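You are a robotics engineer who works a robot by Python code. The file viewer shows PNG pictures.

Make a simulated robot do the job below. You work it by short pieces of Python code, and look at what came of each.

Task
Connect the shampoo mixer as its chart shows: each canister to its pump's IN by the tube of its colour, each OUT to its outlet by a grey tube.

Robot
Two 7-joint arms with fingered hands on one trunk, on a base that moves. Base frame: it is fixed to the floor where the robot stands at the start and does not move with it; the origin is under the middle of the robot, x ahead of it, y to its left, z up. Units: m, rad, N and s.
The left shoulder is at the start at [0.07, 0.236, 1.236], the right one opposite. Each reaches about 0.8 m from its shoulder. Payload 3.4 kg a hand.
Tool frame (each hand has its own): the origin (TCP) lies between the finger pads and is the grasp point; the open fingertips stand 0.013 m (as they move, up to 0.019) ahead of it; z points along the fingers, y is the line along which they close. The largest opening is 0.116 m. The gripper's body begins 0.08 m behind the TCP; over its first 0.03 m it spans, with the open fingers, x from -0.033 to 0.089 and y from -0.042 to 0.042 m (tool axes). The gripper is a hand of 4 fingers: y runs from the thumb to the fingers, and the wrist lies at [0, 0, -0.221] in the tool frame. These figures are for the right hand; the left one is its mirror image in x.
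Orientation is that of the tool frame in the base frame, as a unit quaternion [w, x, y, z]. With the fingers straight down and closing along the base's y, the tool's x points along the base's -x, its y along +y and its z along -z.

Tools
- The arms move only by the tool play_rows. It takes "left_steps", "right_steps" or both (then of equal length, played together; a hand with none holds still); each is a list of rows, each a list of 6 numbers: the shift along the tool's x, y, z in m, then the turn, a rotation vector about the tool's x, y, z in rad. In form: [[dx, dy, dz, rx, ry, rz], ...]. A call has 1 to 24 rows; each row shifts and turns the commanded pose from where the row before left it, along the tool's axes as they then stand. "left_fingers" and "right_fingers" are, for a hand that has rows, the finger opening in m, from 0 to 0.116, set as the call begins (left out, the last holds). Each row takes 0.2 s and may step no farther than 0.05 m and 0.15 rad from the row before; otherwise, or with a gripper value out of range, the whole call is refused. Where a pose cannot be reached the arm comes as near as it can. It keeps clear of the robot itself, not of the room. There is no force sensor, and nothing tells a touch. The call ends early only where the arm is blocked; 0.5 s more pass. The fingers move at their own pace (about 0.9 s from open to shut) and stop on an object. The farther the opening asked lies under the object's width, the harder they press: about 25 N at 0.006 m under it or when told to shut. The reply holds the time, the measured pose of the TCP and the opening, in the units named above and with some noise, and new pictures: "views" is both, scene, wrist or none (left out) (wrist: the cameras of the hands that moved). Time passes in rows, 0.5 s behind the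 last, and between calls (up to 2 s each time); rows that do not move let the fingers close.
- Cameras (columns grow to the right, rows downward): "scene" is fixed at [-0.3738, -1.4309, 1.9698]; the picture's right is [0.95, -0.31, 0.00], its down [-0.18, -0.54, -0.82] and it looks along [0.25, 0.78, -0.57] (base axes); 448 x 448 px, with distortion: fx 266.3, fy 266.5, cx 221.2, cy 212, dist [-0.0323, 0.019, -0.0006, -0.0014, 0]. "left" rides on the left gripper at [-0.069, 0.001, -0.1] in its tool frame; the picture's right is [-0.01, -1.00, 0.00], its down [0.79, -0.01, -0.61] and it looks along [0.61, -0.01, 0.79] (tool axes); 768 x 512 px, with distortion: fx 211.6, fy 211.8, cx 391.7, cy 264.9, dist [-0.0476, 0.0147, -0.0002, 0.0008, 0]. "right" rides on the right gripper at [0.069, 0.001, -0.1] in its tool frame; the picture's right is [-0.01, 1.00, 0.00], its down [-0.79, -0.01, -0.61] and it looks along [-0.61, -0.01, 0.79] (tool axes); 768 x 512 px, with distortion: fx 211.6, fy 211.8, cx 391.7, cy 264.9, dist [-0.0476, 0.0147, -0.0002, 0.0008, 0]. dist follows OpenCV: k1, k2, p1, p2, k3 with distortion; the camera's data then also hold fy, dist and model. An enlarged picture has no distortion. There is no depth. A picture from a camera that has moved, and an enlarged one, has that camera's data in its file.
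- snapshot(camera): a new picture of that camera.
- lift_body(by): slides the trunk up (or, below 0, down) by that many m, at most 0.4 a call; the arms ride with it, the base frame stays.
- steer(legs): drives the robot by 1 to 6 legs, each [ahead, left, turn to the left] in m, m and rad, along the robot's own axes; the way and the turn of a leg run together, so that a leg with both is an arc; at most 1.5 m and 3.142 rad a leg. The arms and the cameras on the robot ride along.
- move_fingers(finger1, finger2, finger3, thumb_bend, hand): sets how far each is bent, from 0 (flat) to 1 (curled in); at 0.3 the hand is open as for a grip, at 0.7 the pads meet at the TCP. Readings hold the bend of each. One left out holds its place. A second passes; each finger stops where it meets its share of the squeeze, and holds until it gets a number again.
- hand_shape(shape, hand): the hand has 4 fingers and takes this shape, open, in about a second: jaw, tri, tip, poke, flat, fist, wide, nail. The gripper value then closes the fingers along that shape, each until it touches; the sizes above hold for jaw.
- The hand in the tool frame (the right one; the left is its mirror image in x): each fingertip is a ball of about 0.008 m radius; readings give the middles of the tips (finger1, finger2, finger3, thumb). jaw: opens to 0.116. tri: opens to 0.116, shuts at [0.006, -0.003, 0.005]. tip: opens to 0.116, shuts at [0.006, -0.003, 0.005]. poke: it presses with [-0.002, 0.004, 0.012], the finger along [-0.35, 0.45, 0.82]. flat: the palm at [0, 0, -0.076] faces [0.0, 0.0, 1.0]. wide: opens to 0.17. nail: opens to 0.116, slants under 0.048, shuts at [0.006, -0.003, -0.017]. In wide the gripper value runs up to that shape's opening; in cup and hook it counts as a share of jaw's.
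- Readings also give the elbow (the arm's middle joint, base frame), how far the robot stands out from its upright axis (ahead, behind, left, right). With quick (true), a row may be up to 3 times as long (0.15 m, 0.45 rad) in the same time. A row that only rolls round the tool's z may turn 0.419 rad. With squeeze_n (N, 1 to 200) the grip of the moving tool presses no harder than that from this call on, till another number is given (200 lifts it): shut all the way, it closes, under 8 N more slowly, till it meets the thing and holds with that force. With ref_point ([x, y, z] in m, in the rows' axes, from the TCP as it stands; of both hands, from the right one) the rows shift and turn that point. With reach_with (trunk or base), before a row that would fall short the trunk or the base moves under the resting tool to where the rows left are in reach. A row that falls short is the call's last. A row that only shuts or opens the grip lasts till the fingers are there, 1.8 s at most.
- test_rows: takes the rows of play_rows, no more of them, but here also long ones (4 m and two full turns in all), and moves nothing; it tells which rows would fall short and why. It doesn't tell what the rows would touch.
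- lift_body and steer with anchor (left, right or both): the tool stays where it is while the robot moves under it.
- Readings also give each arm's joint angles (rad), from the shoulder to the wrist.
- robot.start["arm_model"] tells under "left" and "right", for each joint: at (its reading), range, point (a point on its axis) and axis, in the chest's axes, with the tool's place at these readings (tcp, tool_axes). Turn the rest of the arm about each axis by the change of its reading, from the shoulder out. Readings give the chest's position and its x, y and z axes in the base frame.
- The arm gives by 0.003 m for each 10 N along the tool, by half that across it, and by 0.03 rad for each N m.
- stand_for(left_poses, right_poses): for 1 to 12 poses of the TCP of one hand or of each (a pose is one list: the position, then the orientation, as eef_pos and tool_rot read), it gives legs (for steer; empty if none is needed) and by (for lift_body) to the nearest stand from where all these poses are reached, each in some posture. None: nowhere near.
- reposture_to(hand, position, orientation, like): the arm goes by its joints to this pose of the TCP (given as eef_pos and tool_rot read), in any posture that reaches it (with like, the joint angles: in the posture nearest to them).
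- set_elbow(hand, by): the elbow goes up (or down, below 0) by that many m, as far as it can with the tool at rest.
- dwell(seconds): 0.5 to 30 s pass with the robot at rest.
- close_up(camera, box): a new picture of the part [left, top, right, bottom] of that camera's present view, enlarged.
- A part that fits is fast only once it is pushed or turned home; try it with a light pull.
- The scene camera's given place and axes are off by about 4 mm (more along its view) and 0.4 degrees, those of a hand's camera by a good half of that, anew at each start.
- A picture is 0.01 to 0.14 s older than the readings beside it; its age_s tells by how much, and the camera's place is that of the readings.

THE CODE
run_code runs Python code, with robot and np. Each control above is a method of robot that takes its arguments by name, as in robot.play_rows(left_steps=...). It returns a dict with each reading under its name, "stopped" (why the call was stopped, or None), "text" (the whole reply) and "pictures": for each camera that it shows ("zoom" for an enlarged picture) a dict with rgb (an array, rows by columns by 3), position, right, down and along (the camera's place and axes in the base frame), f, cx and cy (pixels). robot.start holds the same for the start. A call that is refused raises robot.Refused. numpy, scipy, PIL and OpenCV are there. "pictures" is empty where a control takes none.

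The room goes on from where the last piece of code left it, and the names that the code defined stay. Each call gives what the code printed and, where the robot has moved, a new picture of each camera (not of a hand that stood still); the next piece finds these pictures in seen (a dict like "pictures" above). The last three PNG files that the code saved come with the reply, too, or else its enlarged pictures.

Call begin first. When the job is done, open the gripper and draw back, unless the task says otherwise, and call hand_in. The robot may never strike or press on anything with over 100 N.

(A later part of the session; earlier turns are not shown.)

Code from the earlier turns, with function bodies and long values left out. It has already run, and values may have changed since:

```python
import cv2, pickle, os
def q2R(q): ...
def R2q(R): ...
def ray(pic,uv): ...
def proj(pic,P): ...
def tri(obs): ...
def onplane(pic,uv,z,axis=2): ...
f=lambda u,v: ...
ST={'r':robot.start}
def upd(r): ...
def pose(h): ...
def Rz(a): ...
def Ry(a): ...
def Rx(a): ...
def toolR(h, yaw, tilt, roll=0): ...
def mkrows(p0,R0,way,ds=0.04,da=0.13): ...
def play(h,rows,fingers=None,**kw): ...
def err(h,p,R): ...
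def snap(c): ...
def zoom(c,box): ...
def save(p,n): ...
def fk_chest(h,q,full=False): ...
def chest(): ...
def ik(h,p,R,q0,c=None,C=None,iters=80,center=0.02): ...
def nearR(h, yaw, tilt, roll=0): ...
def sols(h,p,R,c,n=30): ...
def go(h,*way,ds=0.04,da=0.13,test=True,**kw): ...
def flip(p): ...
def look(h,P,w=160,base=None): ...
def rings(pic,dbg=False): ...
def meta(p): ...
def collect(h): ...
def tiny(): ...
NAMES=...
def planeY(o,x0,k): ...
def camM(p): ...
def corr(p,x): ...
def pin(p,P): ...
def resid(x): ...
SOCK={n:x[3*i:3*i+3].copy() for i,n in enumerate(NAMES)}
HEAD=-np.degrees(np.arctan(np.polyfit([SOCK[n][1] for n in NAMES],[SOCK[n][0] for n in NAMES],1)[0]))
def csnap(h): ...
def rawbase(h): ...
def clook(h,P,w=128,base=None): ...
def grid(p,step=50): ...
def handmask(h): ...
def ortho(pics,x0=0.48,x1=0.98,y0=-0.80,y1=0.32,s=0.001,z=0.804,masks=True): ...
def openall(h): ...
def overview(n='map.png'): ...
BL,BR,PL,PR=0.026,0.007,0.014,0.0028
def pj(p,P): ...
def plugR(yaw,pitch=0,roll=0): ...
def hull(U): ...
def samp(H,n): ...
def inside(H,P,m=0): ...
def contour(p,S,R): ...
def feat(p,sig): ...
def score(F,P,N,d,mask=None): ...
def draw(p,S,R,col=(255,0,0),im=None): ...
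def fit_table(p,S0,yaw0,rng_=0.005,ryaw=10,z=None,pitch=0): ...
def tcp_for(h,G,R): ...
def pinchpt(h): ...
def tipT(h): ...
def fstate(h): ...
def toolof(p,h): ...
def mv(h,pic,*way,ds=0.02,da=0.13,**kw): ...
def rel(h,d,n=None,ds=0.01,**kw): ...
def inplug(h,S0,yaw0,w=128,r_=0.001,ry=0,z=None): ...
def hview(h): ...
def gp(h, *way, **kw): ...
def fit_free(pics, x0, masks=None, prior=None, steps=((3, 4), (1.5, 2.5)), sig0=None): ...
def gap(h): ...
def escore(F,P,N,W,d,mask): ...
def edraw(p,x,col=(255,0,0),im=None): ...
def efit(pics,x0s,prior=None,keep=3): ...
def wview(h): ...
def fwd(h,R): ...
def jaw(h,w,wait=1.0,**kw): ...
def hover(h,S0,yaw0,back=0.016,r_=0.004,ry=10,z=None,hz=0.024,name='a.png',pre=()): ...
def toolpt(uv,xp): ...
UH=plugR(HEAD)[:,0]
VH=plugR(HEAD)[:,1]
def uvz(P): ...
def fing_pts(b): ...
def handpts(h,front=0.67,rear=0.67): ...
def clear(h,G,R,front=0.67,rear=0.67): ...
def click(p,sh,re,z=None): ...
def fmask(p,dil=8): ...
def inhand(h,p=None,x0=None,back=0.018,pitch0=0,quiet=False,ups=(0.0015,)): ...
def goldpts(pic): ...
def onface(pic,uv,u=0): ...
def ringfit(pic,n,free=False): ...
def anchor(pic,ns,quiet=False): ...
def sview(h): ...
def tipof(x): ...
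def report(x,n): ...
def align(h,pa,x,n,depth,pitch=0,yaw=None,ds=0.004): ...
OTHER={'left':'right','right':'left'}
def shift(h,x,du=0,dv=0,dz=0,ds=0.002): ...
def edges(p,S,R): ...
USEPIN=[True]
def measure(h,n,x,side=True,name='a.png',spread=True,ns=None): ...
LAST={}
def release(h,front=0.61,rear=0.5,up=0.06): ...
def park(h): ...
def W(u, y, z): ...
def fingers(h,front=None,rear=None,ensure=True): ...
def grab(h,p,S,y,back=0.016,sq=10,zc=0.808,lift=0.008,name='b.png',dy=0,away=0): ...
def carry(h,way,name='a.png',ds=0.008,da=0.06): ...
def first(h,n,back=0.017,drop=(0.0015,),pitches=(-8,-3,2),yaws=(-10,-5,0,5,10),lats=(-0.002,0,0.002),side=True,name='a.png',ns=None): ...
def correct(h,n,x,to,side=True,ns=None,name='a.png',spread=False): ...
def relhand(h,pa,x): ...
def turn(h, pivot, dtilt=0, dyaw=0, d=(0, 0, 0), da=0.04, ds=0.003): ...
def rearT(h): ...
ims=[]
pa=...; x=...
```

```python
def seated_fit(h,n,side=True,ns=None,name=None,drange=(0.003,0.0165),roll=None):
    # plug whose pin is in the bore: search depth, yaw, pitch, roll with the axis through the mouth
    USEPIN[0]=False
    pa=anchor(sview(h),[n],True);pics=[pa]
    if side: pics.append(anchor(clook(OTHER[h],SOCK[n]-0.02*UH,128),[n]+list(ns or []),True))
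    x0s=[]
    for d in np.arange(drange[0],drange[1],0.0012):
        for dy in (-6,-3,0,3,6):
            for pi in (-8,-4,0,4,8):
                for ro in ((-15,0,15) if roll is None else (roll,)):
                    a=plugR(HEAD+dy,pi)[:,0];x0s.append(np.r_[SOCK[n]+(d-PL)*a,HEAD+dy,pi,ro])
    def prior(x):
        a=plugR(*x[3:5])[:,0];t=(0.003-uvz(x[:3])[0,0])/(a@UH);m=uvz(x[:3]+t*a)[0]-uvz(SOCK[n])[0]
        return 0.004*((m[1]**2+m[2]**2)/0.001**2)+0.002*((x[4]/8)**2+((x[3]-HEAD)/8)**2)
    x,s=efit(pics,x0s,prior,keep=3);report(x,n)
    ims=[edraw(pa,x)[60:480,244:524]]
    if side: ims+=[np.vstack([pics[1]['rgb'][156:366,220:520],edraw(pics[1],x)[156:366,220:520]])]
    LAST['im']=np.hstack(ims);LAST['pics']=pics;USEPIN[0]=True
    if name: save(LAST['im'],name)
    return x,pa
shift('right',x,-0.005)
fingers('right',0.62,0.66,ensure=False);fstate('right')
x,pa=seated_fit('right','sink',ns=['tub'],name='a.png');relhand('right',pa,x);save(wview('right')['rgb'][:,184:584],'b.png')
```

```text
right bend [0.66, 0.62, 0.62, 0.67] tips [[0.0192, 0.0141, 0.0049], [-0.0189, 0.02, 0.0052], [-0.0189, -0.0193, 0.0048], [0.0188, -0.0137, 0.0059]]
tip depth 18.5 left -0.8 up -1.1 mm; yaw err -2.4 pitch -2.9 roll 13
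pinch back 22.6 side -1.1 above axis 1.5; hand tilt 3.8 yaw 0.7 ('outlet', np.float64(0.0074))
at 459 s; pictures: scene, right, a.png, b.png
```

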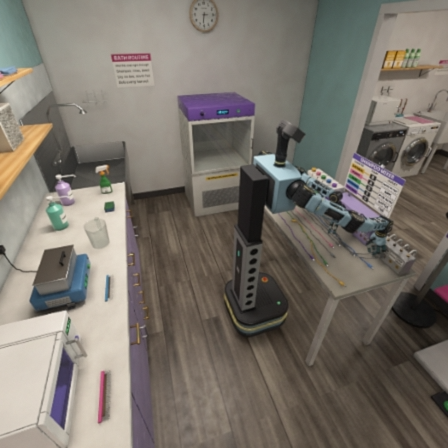

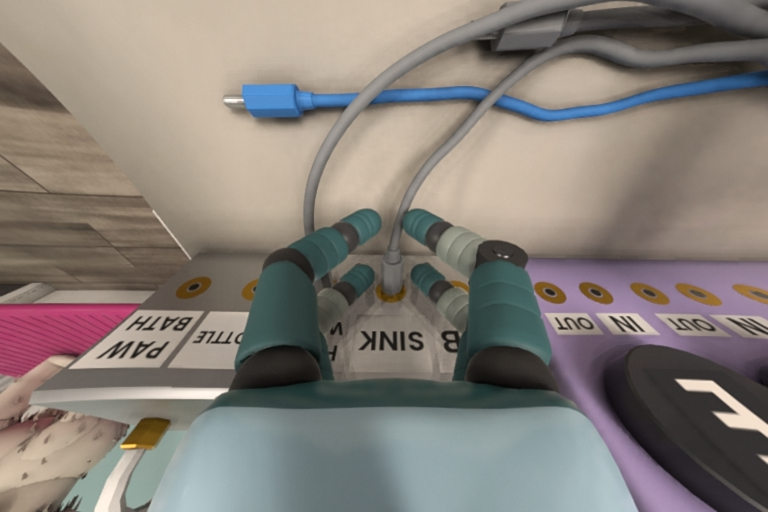

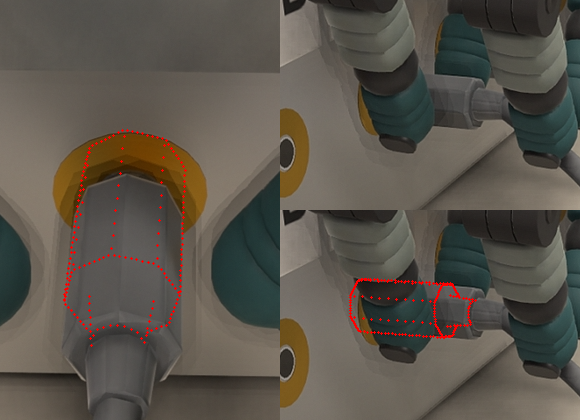

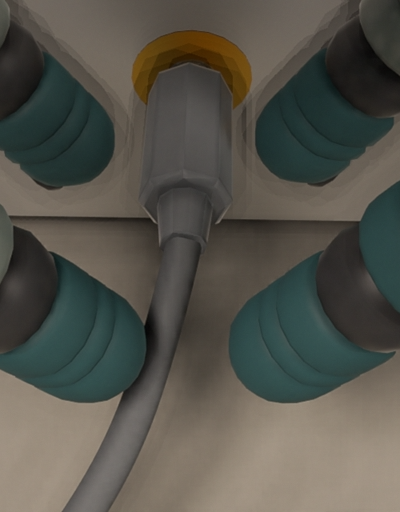

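```python
_fmask=fmask
def fmask(p,dil=8):
    m=_fmask(p,dil);k=np.ones(m.shape,np.uint8)
    a=np.linspace(0,2*np.pi,60)
    for n in NAMES:
        d=SOCK[n]-p['position']
        if d@p['along']<0.03: continue
        u=pj(p,SOCK[n])[0]
        if not(-100<u[0]<868 and -100<u[1]<612): continue
        U=pj(p,SOCK[n]+0.0105*(np.cos(a)[:,None]*VH+np.sin(a)[:,None]*np.array([0,0,1.])))
        cv2.polylines(k,[np.round(U).astype(np.int32)],True,0,11)
    return m*cv2.GaussianBlur(k.astype(np.float32),(0,0),1.0)
def seated_fit(h,n,side=True,ns=None,name=None,drange=(0.004,0.0145),roll=None):
    USEPIN[0]=False
    pa=anchor(sview(h),[n],True);pics=[pa]
    if side: pics.append(anchor(clook(OTHER[h],SOCK[n]-0.02*UH,128),[n]+list(ns or []),True))
    x0s=[]
    for d in np.arange(drange[0],drange[1],0.00125):
        for dy in (-6,-3,0,3,6):
            for pi in (-8,-4,0,4,8):
                for ro in ((-17,-6,6,17) if roll is None else (roll,)):
                    a=plugR(HEAD+dy,pi)[:,0];x0s.append(np.r_[SOCK[n]+(d-PL)*a,HEAD+dy,pi,ro])
    def prior(x):
        a=plugR(*x[3:5])[:,0];u=uvz(x[:3])[0,0];t=(0.003-u)/(a@UH);m=uvz(x[:3]+t*a)[0]-uvz(SOCK[n])[0]
        return 0.004*((m[1]**2+m[2]**2)/0.001**2)+0.002*((x[4]/8)**2+((x[3]-HEAD)/8)**2)+0.05*(max(u-0.0007,0)/0.001)**2
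    x,s=efit(pics,x0s,prior,keep=3);report(x,n)
    ims=[edraw(pa,x)[60:480,244:524]]
    if side: ims+=[np.vstack([pics[1]['rgb'][156:366,220:520],edraw(pics[1],x)[156:366,220:520]])]
    LAST['im']=np.hstack(ims);LAST['pics']=pics;USEPIN[0]=True
    if name: save(LAST['im'],name)
    return x,pa
x,pa=seated_fit('right','sink',ns=['tub']);d=relhand('right',pa,x);i1=LAST['im']
shift('right',x,-0.035-d[0],-d[1],-d[2])
x,pa=seated_fit('right','sink',ns=['tub'],roll=x[5]);d=relhand('right',pa,x);i2=LAST['im']
save(np.hstack([i1,i2]),'a.png')
```

```text
tip depth 9.3 left 0.1 up 0.2 mm; yaw err -0.7 pitch -1.3 roll 21
pinch back 13.4 side -0.9 above axis 1.5; hand tilt 3.8 yaw 0.7 ('outlet', np.float64(0.0074))
tip depth 11.7 left -0.4 up 1.8 mm; yaw err -1.6 pitch 3.6 roll 23
pinch back 36.7 side -1.1 above axis 1.9; hand tilt 3.8 yaw 0.7 ('outlet', np.float64(0.0284))
at 463 s; pictures: scene, right, a.png
```

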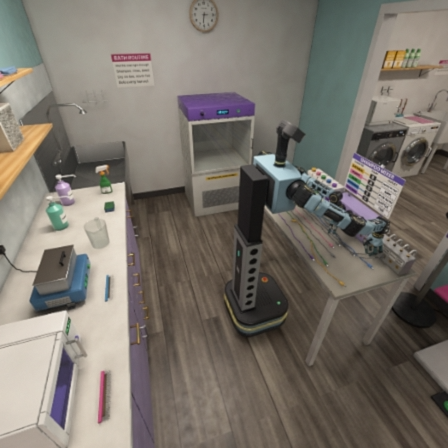

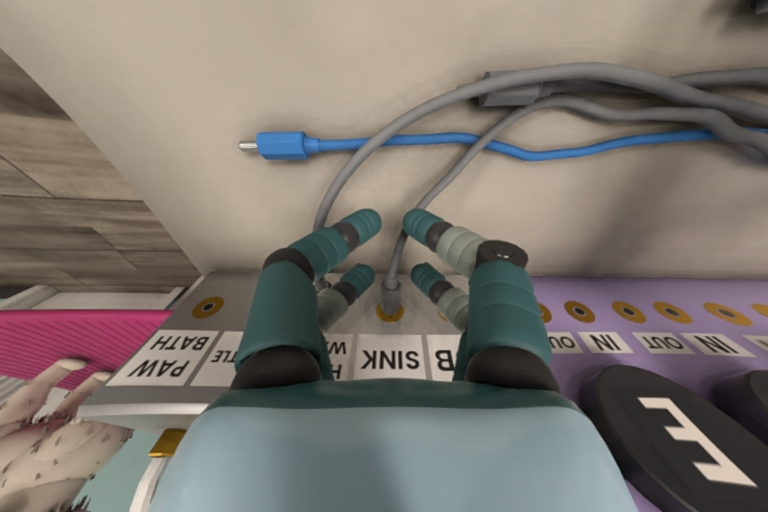

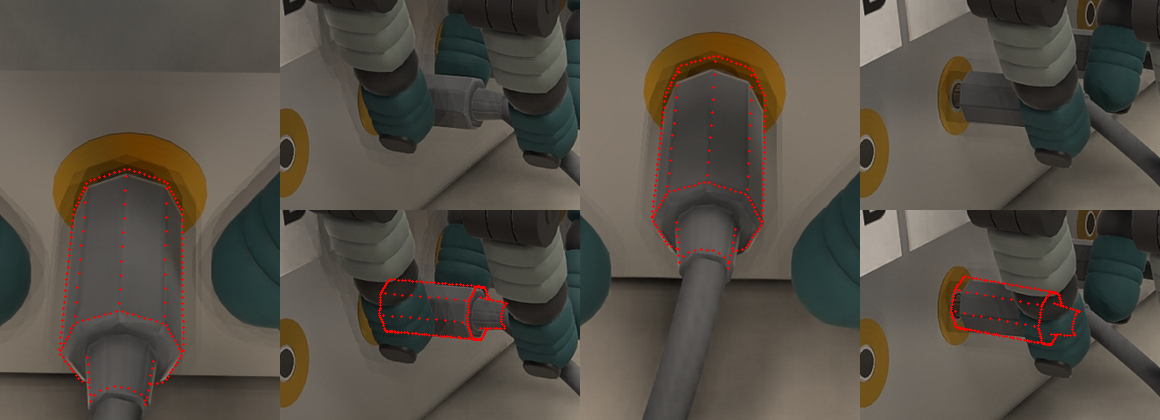

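```python
def pin_u(h,pa):
    pt,Rt=toolof(pa,h);return uvz(pt+Rt@tipT(h))[0]
def peek(h,n,ns=None,side=True):
    pa=anchor(sview(h),[n],True);ims=[pa['rgb'][:420,244:524]]
    if side: ims.append(clook(OTHER[h],SOCK[n]-0.02*UH,128)['rgb'][46:466,250:490])
    g=pin_u(h,pa)-uvz(SOCK[n])[0];print('pinch u %.1f left %.1f up %.1f gap %.1f'%(g[0]*1e3,g[1]*1e3,g[2]*1e3,gap(h)*1e3));return np.hstack(ims)
shift('right',x,0,0.0005,-0.0015)
fingers('right',0.69,None,ensure=False);fstate('right')
ims=[peek('right','sink')]
for du in (0.006,0.005):
    shift('right',x,du);ims.append(peek('right','sink'))
save(np.hstack(ims),'a.png')
```

```text
right bend [0.66, 0.68, 0.68, 0.67] tips [[0.0192, 0.0141, 0.0049], [-0.0197, 0.0104, 0.0047], [-0.0188, -0.0112, 0.0047], [0.0188, -0.0137, 0.0059]]
pinch u -39.4 left 0.4 up -0.6 gap 21.6
pinch u -35.1 left -0.4 up -1.1 gap 20.2
pinch u -31.7 left -0.6 up -1.0 gap 20.8
at 469 s; pictures: scene, right, a.png
```

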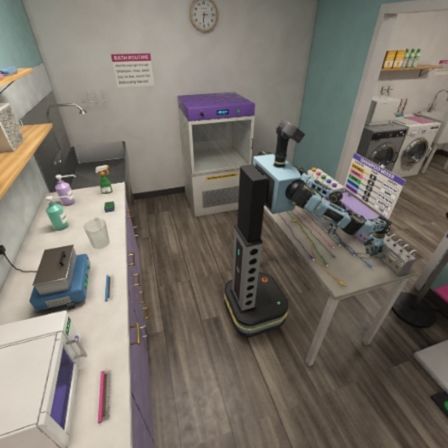

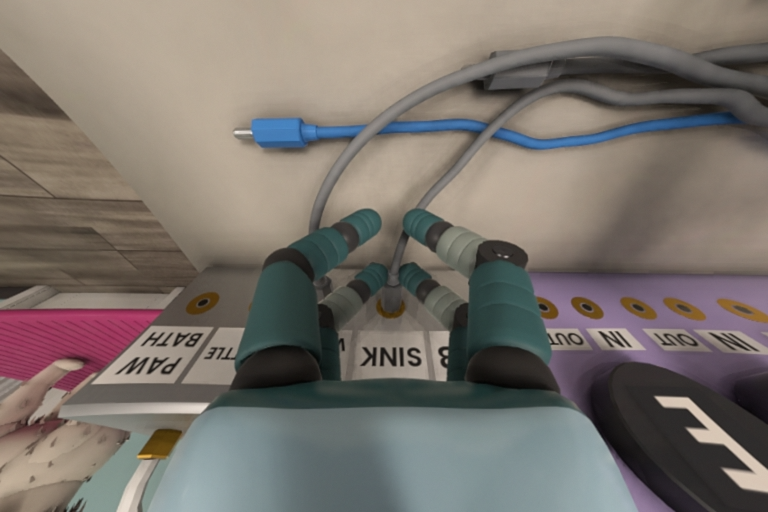

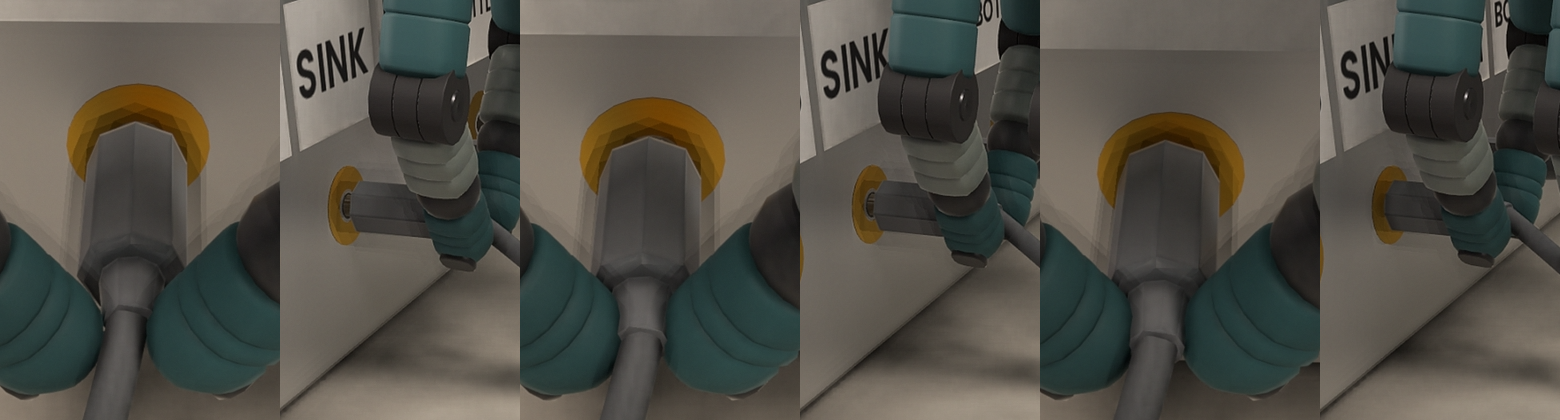

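```python
ims=[]
for du in (0.003,0.003):
    shift('right',x,du);ims.append(peek('right','sink'))
save(np.hstack(ims),'a.png')
```

```text
pinch u -28.7 left -0.9 up -1.4 gap 21.3
pinch u -21.6 left 0.6 up -1.2 gap 27.2
at 472 s; pictures: scene, right, a.png
```

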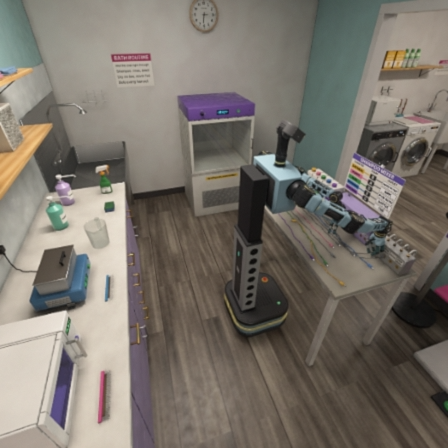

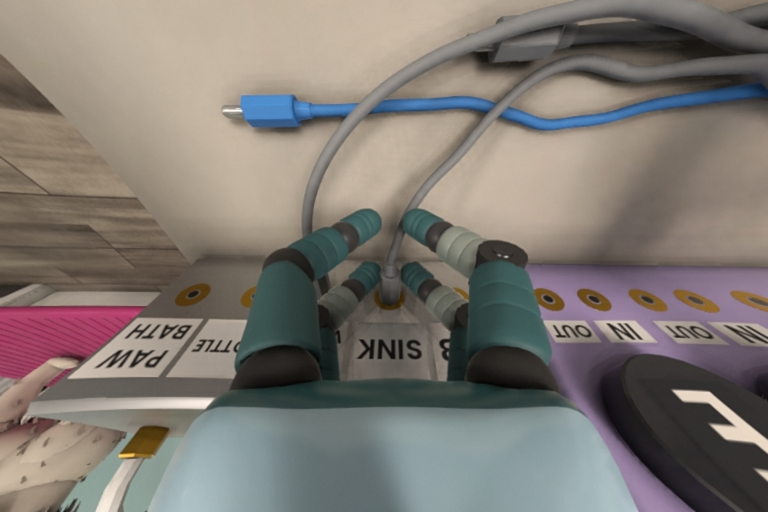

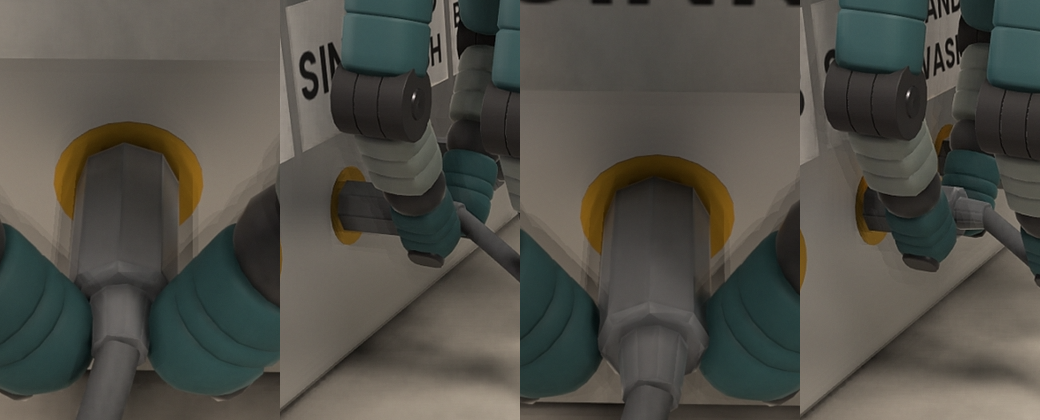

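```python
shift('right',x,-0.003);i1=peek('right','sink')
release('right',0.61,0.55)
pl=clook('left',SOCK['sink']-0.02*UH,128);save(np.hstack([i1,pl['rgb'][46:466,150:620]]),'a.png')
park('left');park('right');fingers('right',0,0)
ps=overview()
```

```text
pinch u -23.6 left 0.4 up -1.5 gap 27.2
at 496 s; pictures: scene, right, left, a.png, map.png
```

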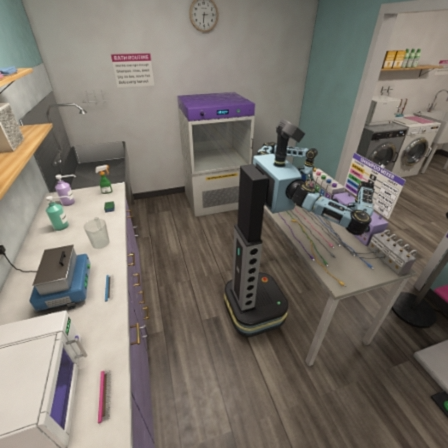

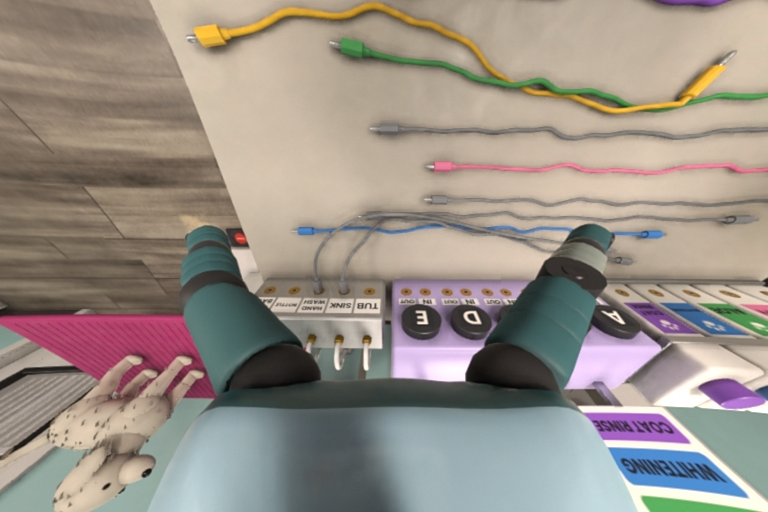

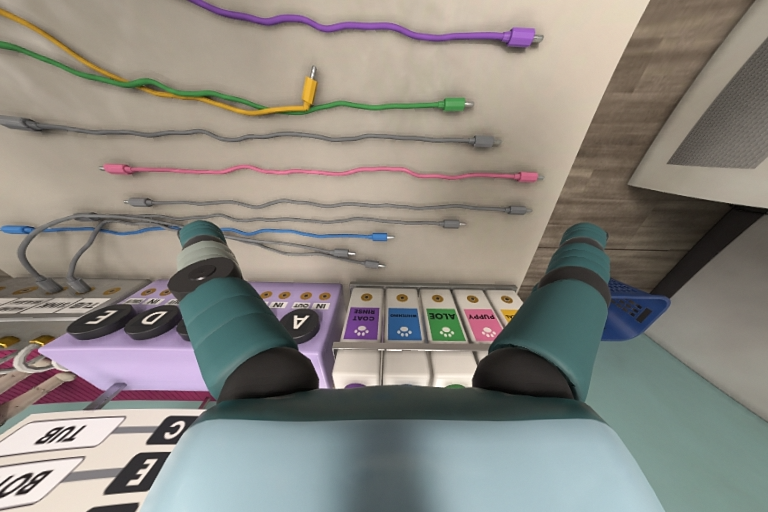

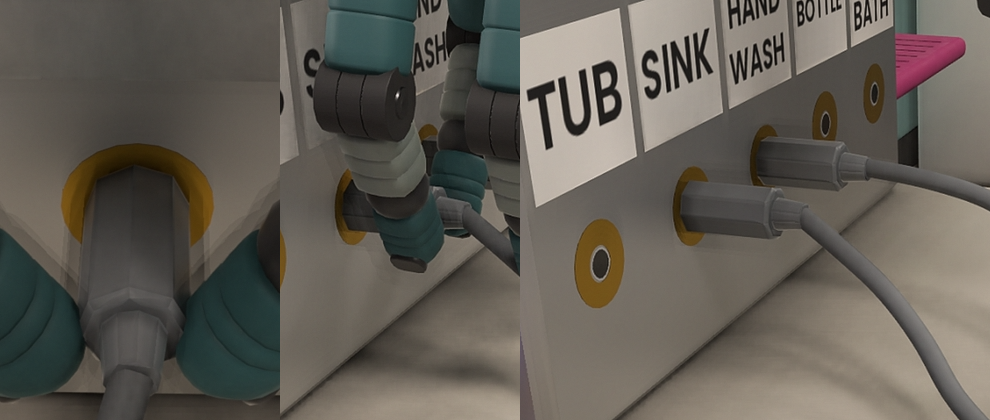

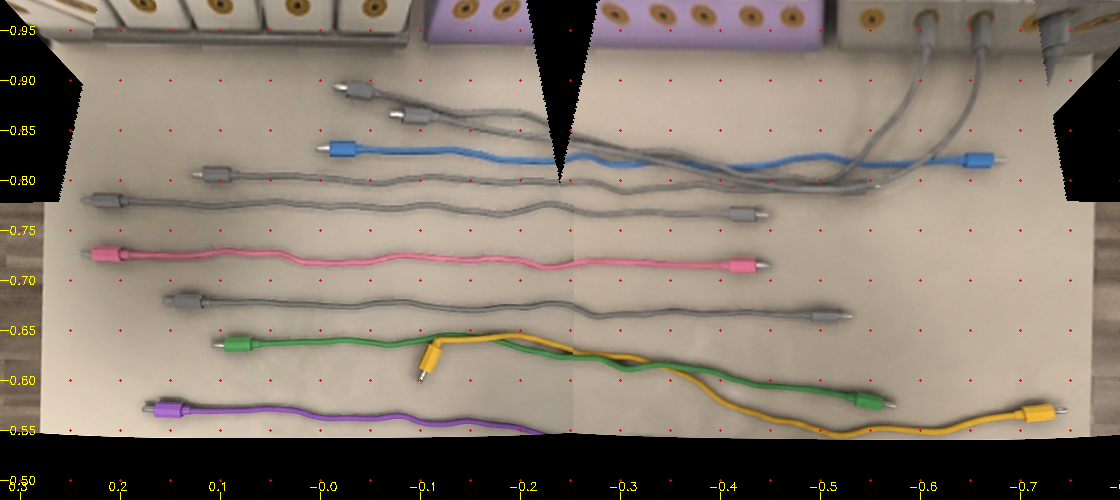

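```python
gp('right',([0.80,-0.48,0.90],0,-5),ds=0.03);upd(robot.dwell(seconds=0.5))
save(ortho([csnap('right')],x0=0.74,x1=0.93,y0=-0.70,y1=-0.25,s=0.0004,masks=False),'a.png')
gp('left',([0.80,-0.16,0.90],0,-5),ds=0.03);upd(robot.dwell(seconds=0.5))
save(ortho([csnap('left')],x0=0.74,x1=0.93,y0=-0.38,y1=0.07,s=0.0004,masks=False),'b.png')
```

```text
go err (array([-0.0001,  0.0033,  0.0002]), array([0.3484, 0.2728, 0.0995]))
at 501 s; pictures: scene, right, left, a.png, b.png
```

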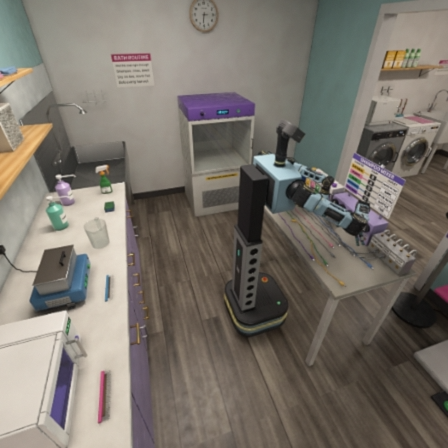

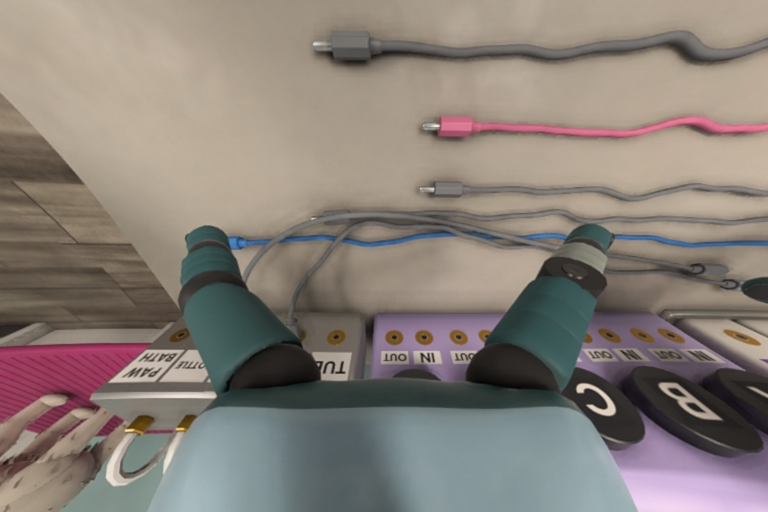

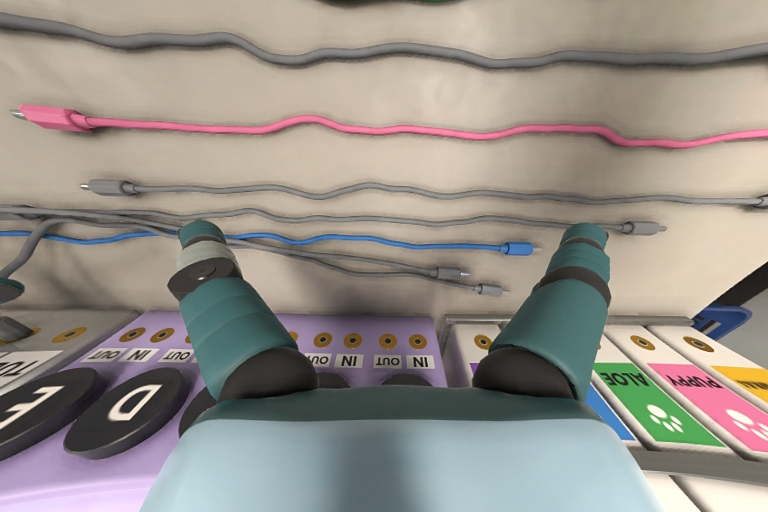

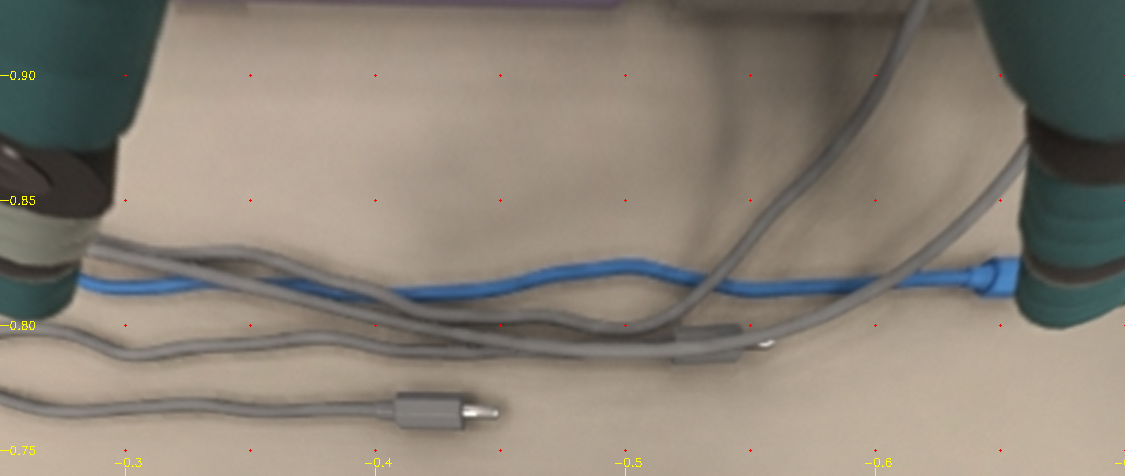

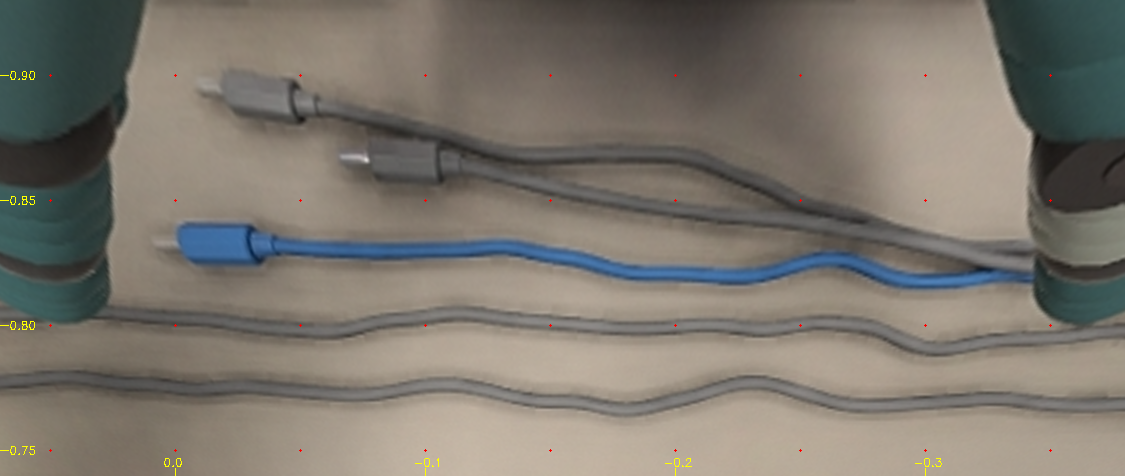

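```python
r=upd(robot.hand_shape(shape='jaw',hand='left'));jaw('left',0.028);fingers('left',0.635,0.61);fstate('left')
G=np.array([0.8635,-0.137,0.808]);print([clear('left',G+[0,0,dz],nearR('left',86,0),0.63,0.61) for dz in (0,0.012,0.024)])
gp('left',([0.80,-0.14,0.88],45,0),([0.81,-0.137,0.86],86,0),(G+[-0.014,0,0.022],86,0),ds=0.015);upd(robot.dwell(seconds=0.5))
p=clook('left',G+[0,-0.015,0],200);im=p['rgb'].copy()
R=nearR('left',86,0)
for t in ST['r']['left_fingertips']:
    P=tcp_for('left',G,R)+R@np.array(t);a=np.linspace(0,6.3,30);U=pj(p,np.c_[P[0]+0.008*np.cos(a),P[1]+0.008*np.sin(a),np.full(30,0.805)]);cv2.polylines(im,[U.astype(np.int32)],True,(255,0,0),1)
save(im,'a.png');print(ST['r']['left_joint angles'])
```

```text
left bend [0.61, 0.63, 0.63, 0.61] tips [[-0.0194, 0.0208, 0.0037], [0.0187, 0.0193, 0.0046], [0.0188, -0.0184, 0.0045], [-0.0193, -0.0214, 0.0053]]
[('pump', np.float64(0.0118)), ('pump', np.float64(0.0085)), ('pump', np.float64(0.0042))]
go err (array([ 0.0027, -0.0023, -0.0001]), array([-0.1507,  0.3297,  0.1898]))
[1.052, 0.195, -1.381, 0.916, 1.115, -1.325, 0.66]
at 511 s; pictures: scene, left, a.png
```

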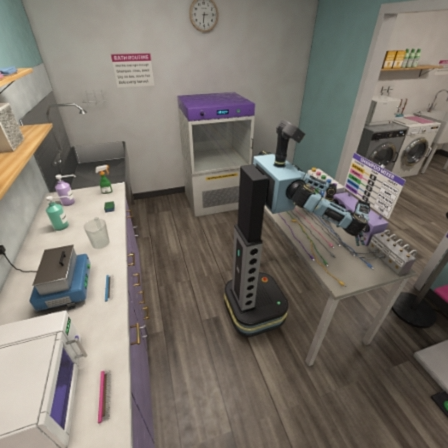

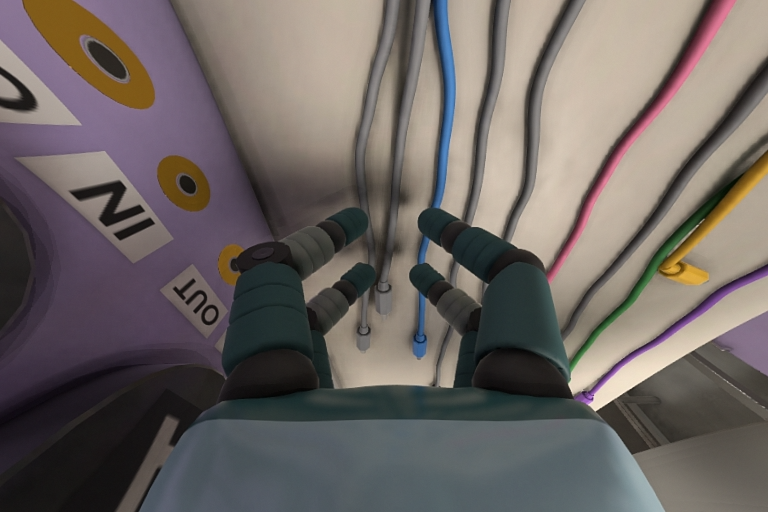

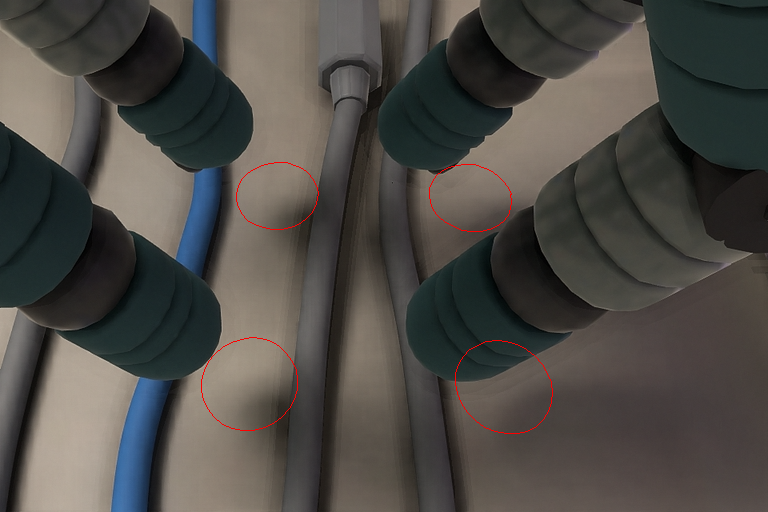

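```python
G=np.array([0.8615,-0.137,0.808])
mv('left',p,(tcp_for('left',G+[0,0,0.016],R),R),(tcp_for('left',G,R),R),ds=0.005);upd(robot.dwell(seconds=0.5))
jaw('left',0.0,squeeze_n=10);fstate('left')
rel('left',[0,0,0.004]);b1=wview('left')
os_=[]
for i in range(2):
    rel('left',[0,0.02,0],ds=0.004);upd(robot.dwell(seconds=0.5))
    os_.append(ortho([csnap('right')],x0=0.76,x1=0.93,y0=-0.68,y1=-0.28,s=0.0006,masks=False))
b2=wview('left');save(np.vstack(os_),'a.png');save(np.hstack([b1['rgb'][:,224:544],b2['rgb'][:,224:544]]),'b.png')
```

```text
left bend [0.68, 0.68, 0.69, 0.7] tips [[-0.0186, 0.0102, 0.0059], [0.0193, 0.0096, 0.0063], [0.0189, -0.0081, 0.0057], [-0.0188, -0.0071, 0.0048]]
at 521 s; pictures: scene, left, a.png, b.png
```

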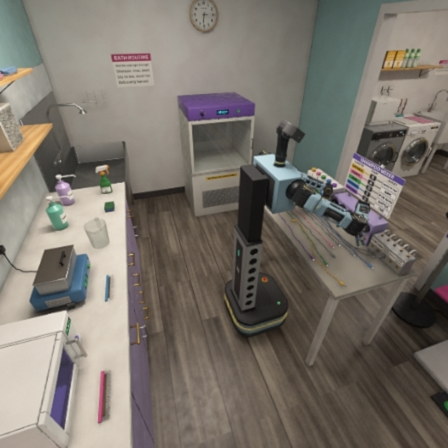

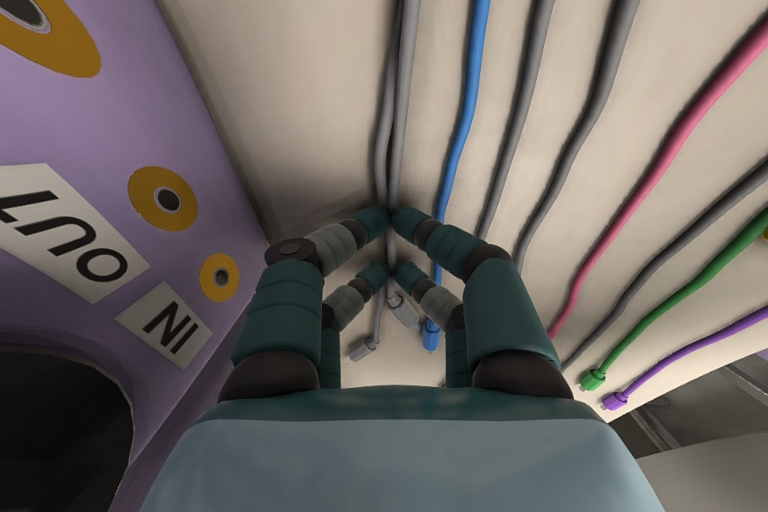

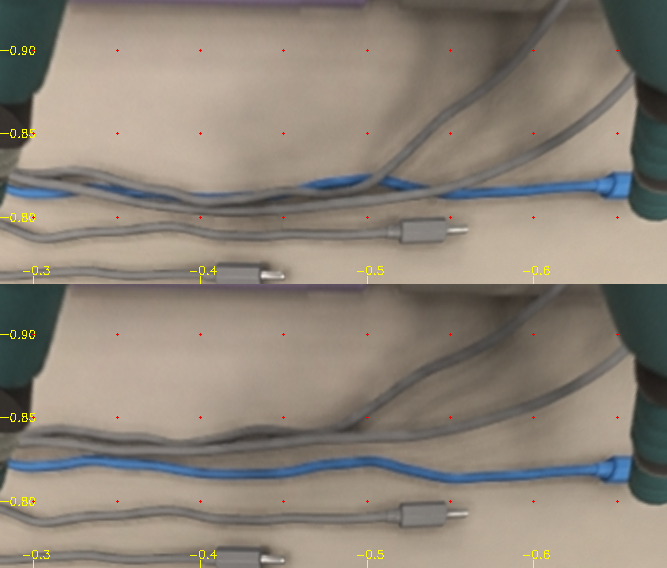

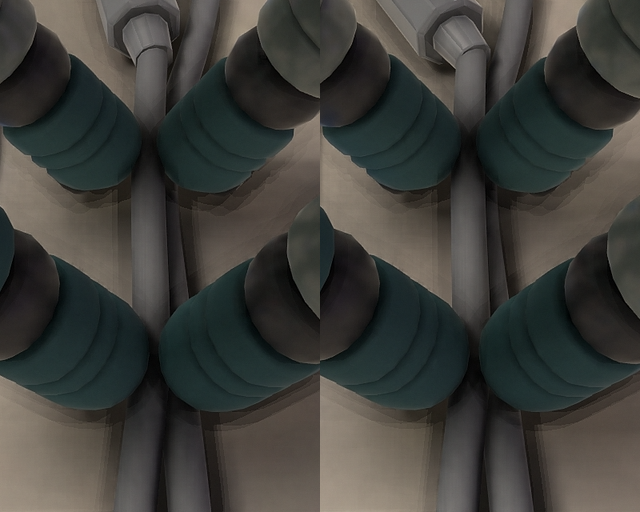

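```python
rel('left',[0.003,0.004,-0.002],ds=0.003)
jaw('left',0.024)
rel('left',[-0.004,0,0.014],ds=0.005);rel('left',[-0.04,0,0.03],ds=0.01)
gp('left',([0.78,-0.08,0.92],45,0),([0.76,-0.06,0.97],0,-5),ds=0.03);fingers('left',0,0)
gp('right',([0.76,-0.52,0.97],0,-5),ds=0.03)
ps=overview()
```

```text
at 539 s; pictures: scene, right, left, map.png
```

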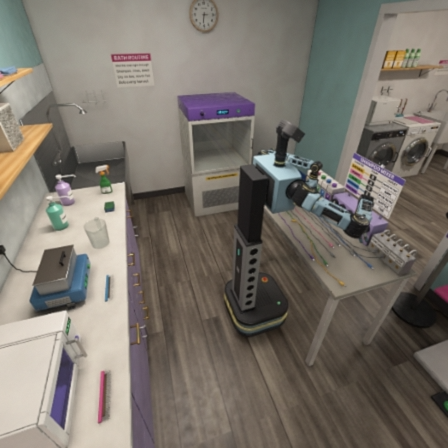

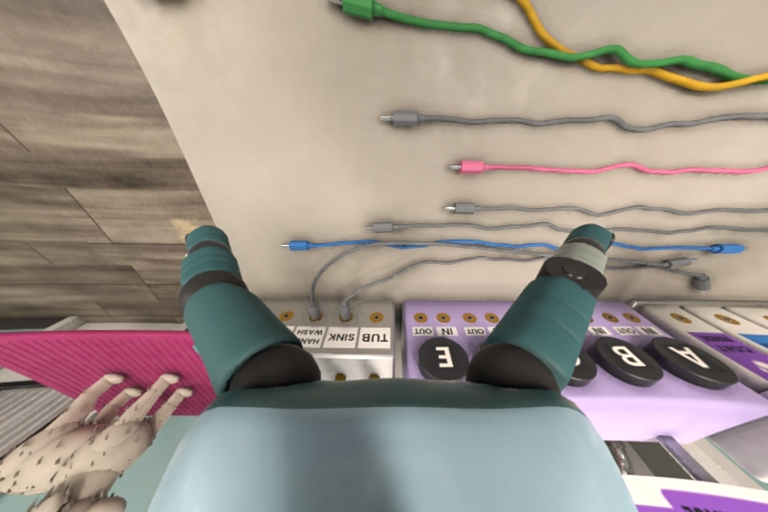

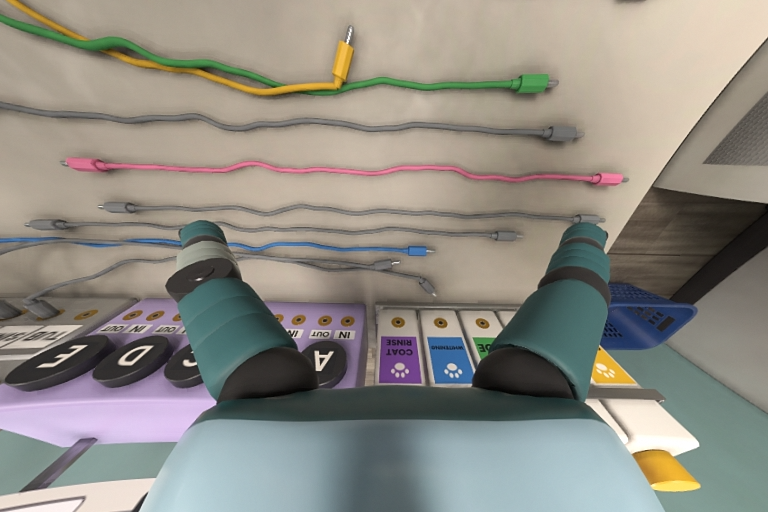

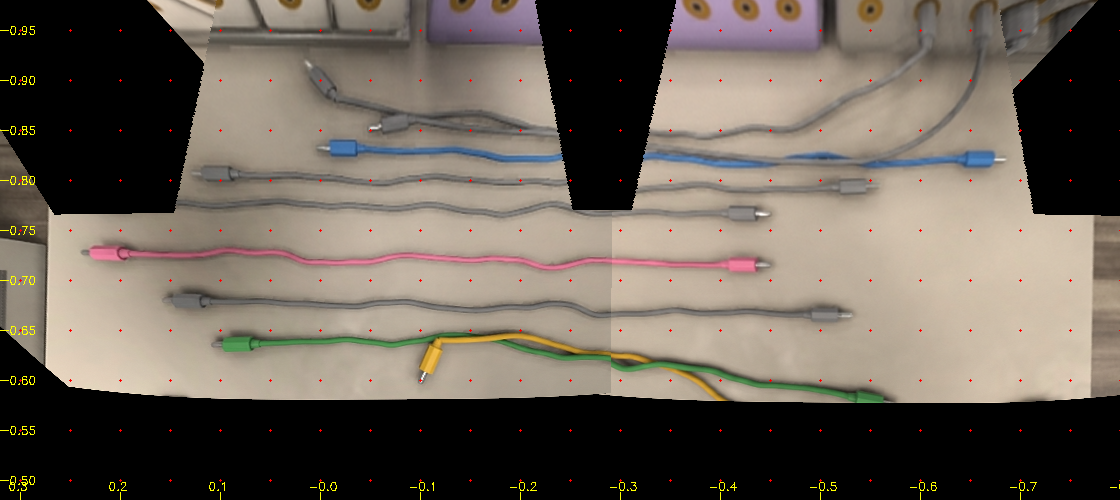

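```python
jaw('right',0.028);fingers('right',0.61,0.63)
p,S,y=hover('right',[0.821,-0.671],-90,back=0.017,r_=0.005,ry=5,pre=[([0.79,-0.63,0.90],-60,0),([0.82,-0.655,0.875],-90,0)],name=None)
i1=draw(p,S,plugR(y))[:,184:584];PR_=(p,S,y)
jaw('left',0.028);fingers('left',0.62,0.64)
p,S,y=hover('left',[0.832,-0.011],89,back=0.017,r_=0.005,ry=5,pre=[([0.79,-0.04,0.90],60,0),([0.825,-0.028,0.87],89,0)],name=None)
i2=draw(p,S,plugR(y))[:,184:584];PL_=(p,S,y)
save(np.hstack([i1,i2]),'a.png')
```

```text
plug [ 0.8189 -0.6679  0.808 ] -90.5 score 0.67 shift [-0.0021  0.0031  0.    ]
plug [ 0.8304 -0.0099  0.808 ] 88.9 score 0.65 shift [-0.0016  0.0011  0.    ]
at 556 s; pictures: scene, right, left, a.png
```

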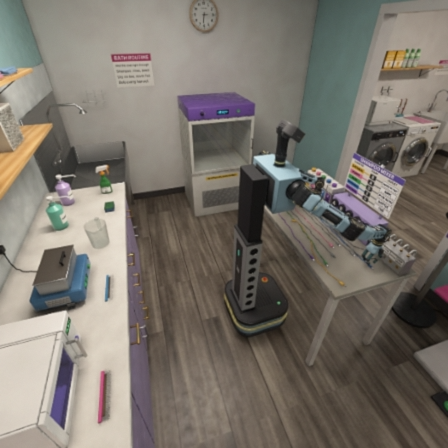

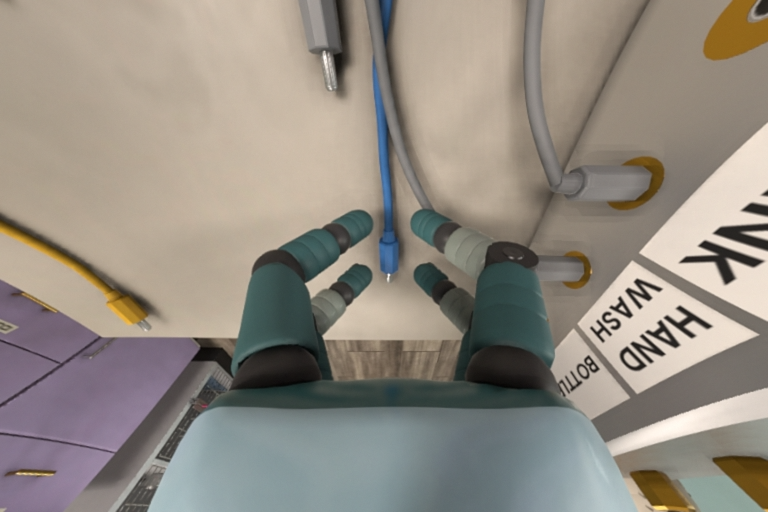

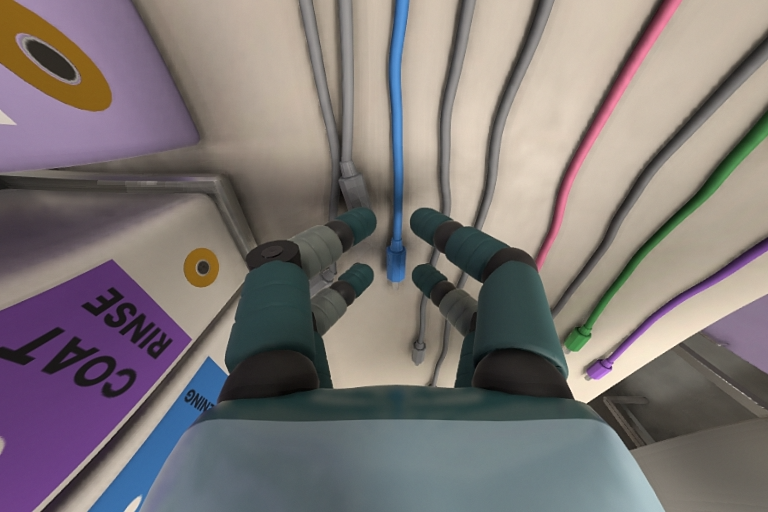

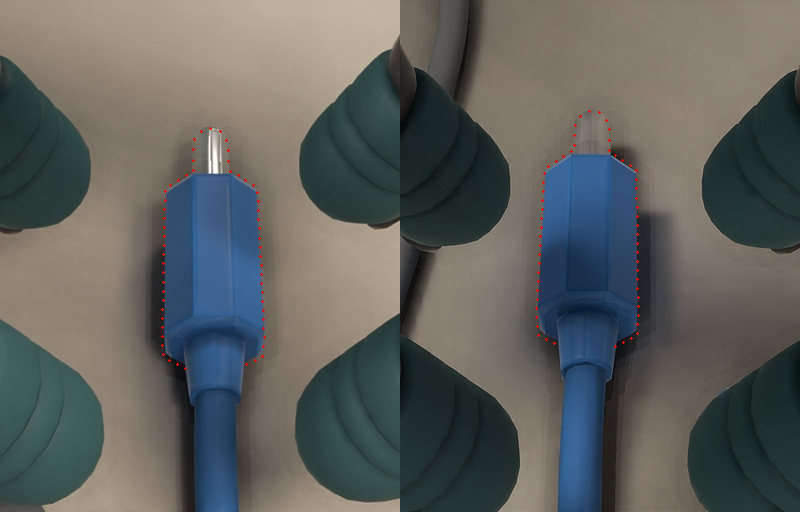

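```python
fingers('right',0.615,0.655)
rel('right',[-0.008,0,0],ds=0.004);rel('right',[0,0,-0.008],ds=0.004);upd(robot.dwell(seconds=0.5))
p=clook('right',PR_[1],150);S,y=PR_[1:]
grab('right',p,S,y,back=0.017,name='a.png')
fingers('left',0.62,0.615)
p=clook('left',PL_[1],150);S,y=PL_[1:]
grab('left',p,S,y,back=-0.021,name='b.png')
```

```text
right bend [0.69, 0.67, 0.67, 0.7] tips [[0.0192, 0.0088, 0.0059], [-0.0195, 0.0124, 0.0043], [-0.0194, -0.0117, 0.0049], [0.0189, -0.0071, 0.0063]]
right bend [0.69, 0.67, 0.67, 0.7] tips [[0.0192, 0.0088, 0.0059], [-0.0195, 0.0124, 0.0043], [-0.0194, -0.0117, 0.0049], [0.0189, -0.0071, 0.0063]]
tcp z 0.8141 0.8156 gap 0.0241
left bend [0.67, 0.71, 0.71, 0.66] tips [[-0.0193, 0.0132, 0.0043], [0.0189, 0.0051, 0.0039], [0.0191, -0.006, 0.0042], [-0.0193, -0.0119, 0.0039]]
left bend [0.67, 0.71, 0.71, 0.66] tips [[-0.0193, 0.0132, 0.0043], [0.0189, 0.0051, 0.0039], [0.0191, -0.006, 0.0042], [-0.0193, -0.0119, 0.0039]]
tcp z 0.8143 0.8132 gap 0.0111
at 574 s; pictures: scene, right, left, a.png, b.png
```

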